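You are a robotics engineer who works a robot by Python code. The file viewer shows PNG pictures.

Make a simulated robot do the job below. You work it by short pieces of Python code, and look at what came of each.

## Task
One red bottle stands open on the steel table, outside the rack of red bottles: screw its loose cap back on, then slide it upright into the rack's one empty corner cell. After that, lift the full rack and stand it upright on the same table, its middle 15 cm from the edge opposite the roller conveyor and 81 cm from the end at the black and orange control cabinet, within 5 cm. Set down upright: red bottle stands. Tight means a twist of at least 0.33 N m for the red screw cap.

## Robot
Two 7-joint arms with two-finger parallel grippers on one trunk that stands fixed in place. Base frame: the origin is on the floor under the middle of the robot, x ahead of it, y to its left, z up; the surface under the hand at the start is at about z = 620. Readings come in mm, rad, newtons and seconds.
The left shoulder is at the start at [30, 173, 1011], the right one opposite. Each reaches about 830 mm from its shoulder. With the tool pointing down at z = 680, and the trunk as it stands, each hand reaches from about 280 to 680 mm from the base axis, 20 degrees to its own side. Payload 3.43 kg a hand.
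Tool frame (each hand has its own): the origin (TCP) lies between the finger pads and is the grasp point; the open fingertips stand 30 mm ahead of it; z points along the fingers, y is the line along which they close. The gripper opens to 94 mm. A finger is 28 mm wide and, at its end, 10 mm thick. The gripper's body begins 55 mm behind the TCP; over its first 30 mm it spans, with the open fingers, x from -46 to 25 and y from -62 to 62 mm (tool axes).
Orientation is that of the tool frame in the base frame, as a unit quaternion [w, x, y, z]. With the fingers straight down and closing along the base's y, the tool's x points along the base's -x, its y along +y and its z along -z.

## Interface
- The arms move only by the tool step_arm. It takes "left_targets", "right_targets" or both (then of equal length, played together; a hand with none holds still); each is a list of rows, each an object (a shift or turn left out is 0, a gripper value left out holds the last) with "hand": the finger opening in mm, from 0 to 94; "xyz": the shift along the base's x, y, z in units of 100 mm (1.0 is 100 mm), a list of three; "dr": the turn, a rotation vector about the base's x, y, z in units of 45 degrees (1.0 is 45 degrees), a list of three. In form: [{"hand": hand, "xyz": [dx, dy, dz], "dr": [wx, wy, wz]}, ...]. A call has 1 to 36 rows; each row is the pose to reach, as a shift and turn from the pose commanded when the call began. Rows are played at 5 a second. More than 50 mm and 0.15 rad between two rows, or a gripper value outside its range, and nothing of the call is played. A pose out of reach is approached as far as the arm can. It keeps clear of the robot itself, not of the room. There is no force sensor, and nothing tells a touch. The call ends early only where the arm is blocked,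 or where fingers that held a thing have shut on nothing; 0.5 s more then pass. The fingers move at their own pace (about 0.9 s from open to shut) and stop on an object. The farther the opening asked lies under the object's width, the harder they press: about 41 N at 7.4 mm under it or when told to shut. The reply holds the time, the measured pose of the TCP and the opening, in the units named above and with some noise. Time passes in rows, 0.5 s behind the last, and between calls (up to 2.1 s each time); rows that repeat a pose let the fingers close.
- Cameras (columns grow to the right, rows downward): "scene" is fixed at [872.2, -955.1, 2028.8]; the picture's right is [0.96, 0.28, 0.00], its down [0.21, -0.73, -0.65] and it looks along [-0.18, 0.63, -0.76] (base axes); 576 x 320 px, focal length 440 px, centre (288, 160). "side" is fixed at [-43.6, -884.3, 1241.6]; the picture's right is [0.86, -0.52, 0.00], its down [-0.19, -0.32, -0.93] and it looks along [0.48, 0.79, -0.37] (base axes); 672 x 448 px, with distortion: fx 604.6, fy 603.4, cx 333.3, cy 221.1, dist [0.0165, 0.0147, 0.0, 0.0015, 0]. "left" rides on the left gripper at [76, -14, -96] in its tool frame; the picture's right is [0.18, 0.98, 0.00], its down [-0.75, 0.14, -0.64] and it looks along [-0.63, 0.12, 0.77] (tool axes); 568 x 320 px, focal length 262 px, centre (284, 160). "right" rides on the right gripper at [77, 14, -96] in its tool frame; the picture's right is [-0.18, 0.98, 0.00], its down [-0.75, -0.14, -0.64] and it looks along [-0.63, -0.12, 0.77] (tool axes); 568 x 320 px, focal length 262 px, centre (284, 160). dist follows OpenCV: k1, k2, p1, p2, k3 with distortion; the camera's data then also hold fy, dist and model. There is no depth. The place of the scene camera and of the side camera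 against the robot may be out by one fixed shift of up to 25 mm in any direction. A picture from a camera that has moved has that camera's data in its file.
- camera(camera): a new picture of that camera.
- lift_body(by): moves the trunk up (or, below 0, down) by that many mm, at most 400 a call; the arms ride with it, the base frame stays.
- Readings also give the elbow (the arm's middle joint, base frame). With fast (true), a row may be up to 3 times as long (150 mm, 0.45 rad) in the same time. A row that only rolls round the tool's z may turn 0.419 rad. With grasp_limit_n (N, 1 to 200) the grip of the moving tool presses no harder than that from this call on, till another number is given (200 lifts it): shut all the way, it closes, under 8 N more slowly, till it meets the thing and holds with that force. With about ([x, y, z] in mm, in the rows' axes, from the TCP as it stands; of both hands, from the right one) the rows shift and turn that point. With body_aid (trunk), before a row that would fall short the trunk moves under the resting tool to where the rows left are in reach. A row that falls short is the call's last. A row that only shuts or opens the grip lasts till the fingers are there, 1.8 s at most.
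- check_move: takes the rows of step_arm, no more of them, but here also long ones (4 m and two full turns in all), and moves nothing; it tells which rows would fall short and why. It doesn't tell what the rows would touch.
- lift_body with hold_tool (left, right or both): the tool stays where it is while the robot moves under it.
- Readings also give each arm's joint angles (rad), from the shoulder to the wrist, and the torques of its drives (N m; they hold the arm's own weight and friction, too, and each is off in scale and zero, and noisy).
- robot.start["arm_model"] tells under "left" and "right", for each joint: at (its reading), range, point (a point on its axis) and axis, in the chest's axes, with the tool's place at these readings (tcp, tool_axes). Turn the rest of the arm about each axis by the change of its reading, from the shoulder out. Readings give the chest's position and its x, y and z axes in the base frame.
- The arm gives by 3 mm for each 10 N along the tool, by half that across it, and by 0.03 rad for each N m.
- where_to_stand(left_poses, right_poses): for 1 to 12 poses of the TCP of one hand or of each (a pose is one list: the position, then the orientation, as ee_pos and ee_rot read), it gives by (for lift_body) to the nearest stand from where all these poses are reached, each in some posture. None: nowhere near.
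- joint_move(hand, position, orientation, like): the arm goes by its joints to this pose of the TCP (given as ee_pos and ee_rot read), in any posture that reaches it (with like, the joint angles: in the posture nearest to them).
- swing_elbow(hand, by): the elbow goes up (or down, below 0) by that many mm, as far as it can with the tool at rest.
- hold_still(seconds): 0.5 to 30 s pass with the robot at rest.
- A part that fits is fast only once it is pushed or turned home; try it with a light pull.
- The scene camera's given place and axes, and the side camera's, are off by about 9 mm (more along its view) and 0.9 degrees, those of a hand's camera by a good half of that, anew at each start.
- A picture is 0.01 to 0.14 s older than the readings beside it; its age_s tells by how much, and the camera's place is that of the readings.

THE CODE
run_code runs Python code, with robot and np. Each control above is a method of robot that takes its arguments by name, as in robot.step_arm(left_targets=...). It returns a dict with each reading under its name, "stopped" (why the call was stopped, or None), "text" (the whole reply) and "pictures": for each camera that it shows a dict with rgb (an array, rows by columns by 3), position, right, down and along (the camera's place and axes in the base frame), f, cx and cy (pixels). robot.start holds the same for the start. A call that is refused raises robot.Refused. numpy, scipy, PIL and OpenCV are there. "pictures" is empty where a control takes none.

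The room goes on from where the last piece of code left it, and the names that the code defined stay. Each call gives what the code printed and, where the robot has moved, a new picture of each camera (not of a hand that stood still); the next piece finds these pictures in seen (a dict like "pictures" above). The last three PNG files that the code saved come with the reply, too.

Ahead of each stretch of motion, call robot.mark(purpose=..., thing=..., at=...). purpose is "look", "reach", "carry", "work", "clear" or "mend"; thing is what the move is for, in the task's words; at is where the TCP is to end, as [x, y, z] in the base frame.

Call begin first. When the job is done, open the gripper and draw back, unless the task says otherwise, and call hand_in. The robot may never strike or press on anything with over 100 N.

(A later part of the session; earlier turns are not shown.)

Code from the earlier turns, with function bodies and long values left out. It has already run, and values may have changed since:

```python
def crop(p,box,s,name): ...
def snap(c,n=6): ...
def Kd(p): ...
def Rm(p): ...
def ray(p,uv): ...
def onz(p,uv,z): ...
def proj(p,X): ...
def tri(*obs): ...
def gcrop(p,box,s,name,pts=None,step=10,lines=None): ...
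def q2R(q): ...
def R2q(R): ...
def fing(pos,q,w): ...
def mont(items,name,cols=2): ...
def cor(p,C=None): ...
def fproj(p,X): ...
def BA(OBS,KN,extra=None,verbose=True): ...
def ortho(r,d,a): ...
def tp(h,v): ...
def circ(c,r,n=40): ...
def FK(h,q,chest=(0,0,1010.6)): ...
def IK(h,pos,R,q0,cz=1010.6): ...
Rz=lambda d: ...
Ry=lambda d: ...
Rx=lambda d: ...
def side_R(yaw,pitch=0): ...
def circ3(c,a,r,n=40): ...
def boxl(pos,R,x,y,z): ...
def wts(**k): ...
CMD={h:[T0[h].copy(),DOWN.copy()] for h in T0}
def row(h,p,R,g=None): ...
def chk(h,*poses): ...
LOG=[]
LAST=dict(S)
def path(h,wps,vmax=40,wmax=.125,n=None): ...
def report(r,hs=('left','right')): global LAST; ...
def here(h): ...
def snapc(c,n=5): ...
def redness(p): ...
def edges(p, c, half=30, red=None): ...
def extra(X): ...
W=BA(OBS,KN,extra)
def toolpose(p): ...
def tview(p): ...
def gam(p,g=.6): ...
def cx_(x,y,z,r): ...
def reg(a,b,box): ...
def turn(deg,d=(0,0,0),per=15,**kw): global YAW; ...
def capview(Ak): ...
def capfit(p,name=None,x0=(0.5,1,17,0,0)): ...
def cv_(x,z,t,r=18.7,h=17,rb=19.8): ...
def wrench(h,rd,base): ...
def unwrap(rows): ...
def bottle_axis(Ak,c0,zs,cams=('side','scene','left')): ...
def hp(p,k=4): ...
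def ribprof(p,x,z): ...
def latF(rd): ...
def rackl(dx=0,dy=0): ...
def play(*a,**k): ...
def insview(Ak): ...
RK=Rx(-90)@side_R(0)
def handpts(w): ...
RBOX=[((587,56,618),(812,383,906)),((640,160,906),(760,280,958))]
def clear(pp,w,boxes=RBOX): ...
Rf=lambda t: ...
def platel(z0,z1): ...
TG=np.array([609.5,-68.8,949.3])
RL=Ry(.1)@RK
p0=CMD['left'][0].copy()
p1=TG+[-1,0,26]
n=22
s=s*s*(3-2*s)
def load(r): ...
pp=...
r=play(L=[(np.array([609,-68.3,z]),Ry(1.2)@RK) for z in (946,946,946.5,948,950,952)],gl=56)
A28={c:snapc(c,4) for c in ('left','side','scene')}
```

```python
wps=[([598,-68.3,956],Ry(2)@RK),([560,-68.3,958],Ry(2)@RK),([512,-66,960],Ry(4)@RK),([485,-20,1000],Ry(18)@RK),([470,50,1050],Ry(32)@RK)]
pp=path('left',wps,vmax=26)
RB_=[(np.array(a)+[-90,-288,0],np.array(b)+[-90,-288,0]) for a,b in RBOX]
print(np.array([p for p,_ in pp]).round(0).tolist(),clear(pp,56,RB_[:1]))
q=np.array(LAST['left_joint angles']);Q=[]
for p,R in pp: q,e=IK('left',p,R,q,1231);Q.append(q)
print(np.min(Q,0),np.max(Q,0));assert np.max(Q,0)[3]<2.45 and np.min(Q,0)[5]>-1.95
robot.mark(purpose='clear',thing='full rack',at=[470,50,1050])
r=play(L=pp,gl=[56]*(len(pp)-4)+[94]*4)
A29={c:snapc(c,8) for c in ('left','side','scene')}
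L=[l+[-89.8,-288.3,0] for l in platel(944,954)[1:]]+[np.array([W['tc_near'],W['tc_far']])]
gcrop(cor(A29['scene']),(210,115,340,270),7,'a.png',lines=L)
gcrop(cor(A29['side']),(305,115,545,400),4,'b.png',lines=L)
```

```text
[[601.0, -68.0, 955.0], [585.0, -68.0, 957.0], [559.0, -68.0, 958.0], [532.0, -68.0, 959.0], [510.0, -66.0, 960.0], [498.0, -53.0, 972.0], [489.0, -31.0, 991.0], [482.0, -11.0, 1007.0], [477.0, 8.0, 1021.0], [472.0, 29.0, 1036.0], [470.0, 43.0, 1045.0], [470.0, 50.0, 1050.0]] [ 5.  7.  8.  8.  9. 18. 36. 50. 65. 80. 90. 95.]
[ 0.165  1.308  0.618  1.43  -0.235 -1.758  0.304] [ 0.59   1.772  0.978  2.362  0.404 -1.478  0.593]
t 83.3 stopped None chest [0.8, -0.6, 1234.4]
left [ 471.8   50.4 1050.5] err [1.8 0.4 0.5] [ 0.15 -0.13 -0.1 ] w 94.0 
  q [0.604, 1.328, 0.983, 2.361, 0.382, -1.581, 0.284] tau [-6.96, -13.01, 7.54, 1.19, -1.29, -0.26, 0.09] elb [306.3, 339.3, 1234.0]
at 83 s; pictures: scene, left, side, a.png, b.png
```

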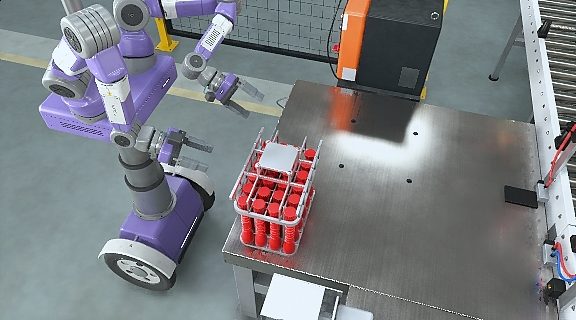

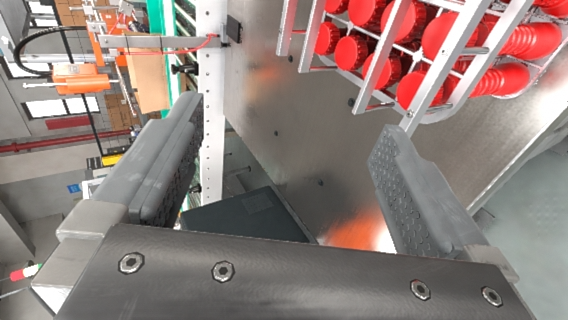

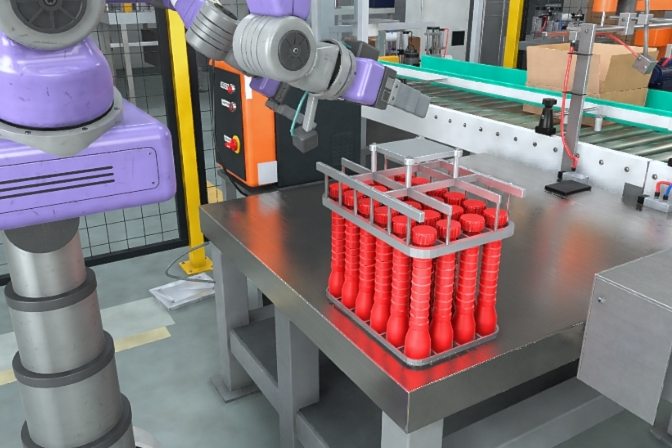

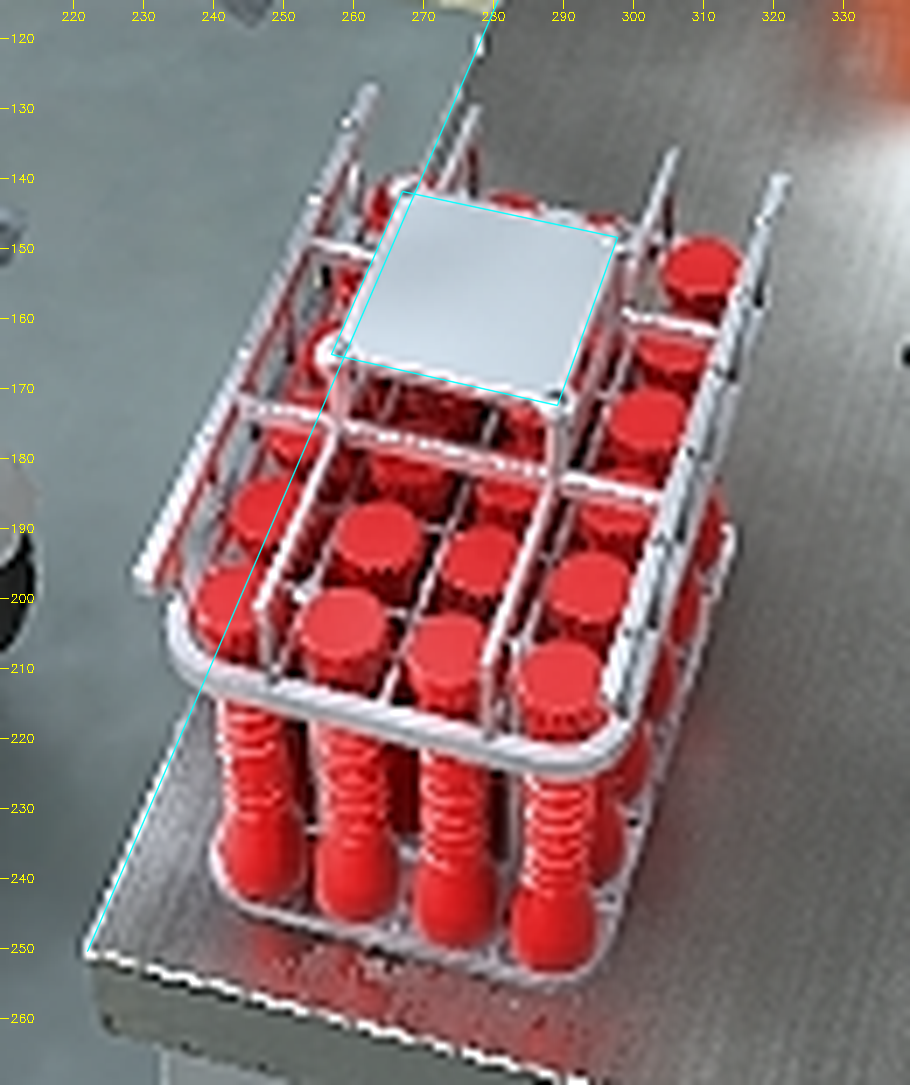

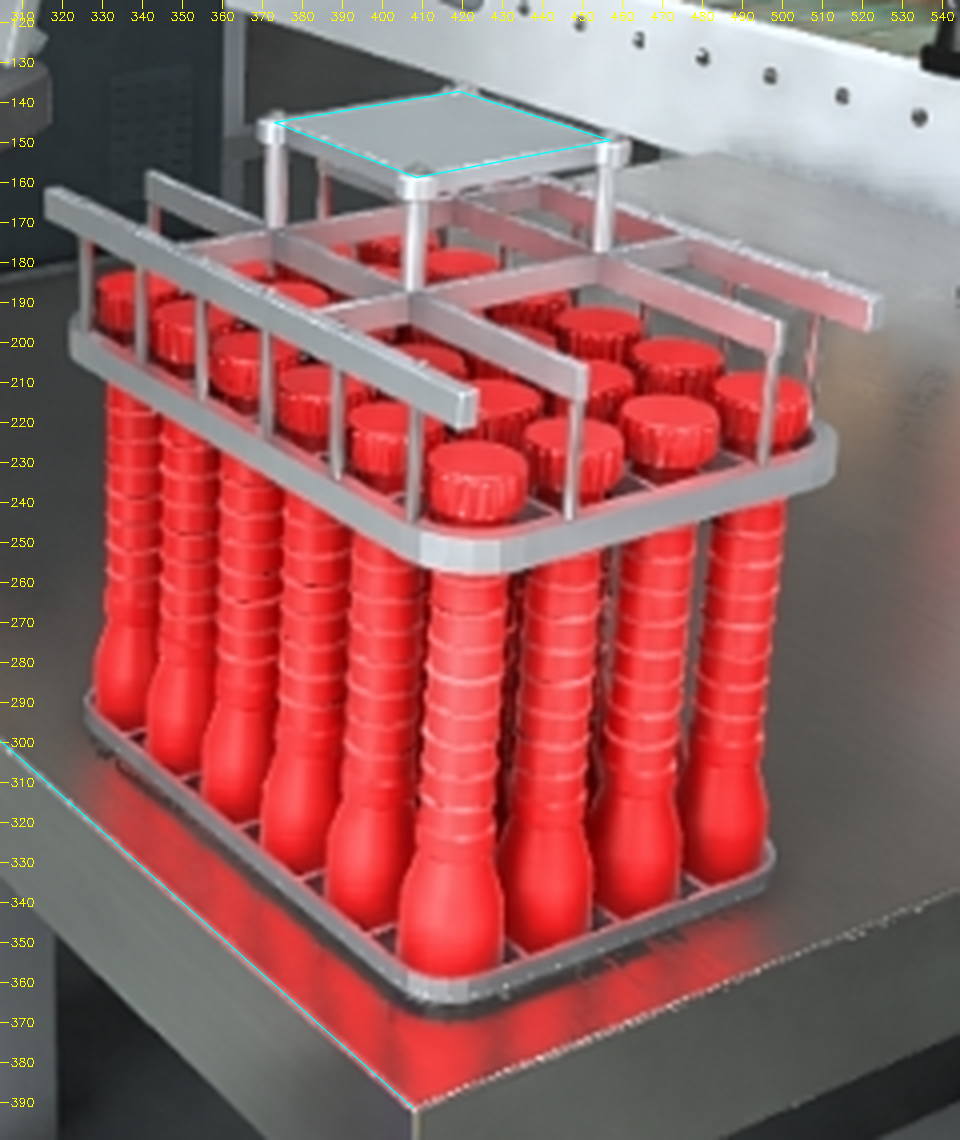

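```python
a,b=cor(A29['scene']),cor(A29['side'])
Pc=[tri((a,u),(b,v))[0] for u,v in (((257.3,165),(408.5,158)),((289.3,172),(457.5,149.3)),((297.6,148.5),(418.8,137.3)),((267.3,142),(372.7,144.8)))]
c=np.mean(Pc,0);print(np.round(Pc,1),c)
print('far edge',[onz(a,u,617.2).round(0) for u in ((296,79),(430,104),(530,123))])
print('from near edge',c[0]-np.interp(c[1],[W['tc_near'][1],W['tc_far'][1]],[W['tc_near'][0],W['tc_far'][0]]),'from cabinet end',W['tc_far'][1]-c[1],LAST['right_width'],LAST['left_width'])
```

```text
[[ 557.6 -120.3  954.6]
 [ 662.9 -120.9  954.7]
 [ 661.5  -15.8  953.7]
 [ 557.4  -15.2  953.8]] [609.822 -68.053 954.198]
far edge [array([462., 739., 617.]), array([1121.,  738.,  617.]), array([1571.,  734.,  617.])]
from near edge 150.39393948423685 from cabinet end 809.2512972761212 61.8 94.0
at 83 s; pictures: none, as the robot has not moved
```

Request:
hand_in()

```text
Handed in.
```

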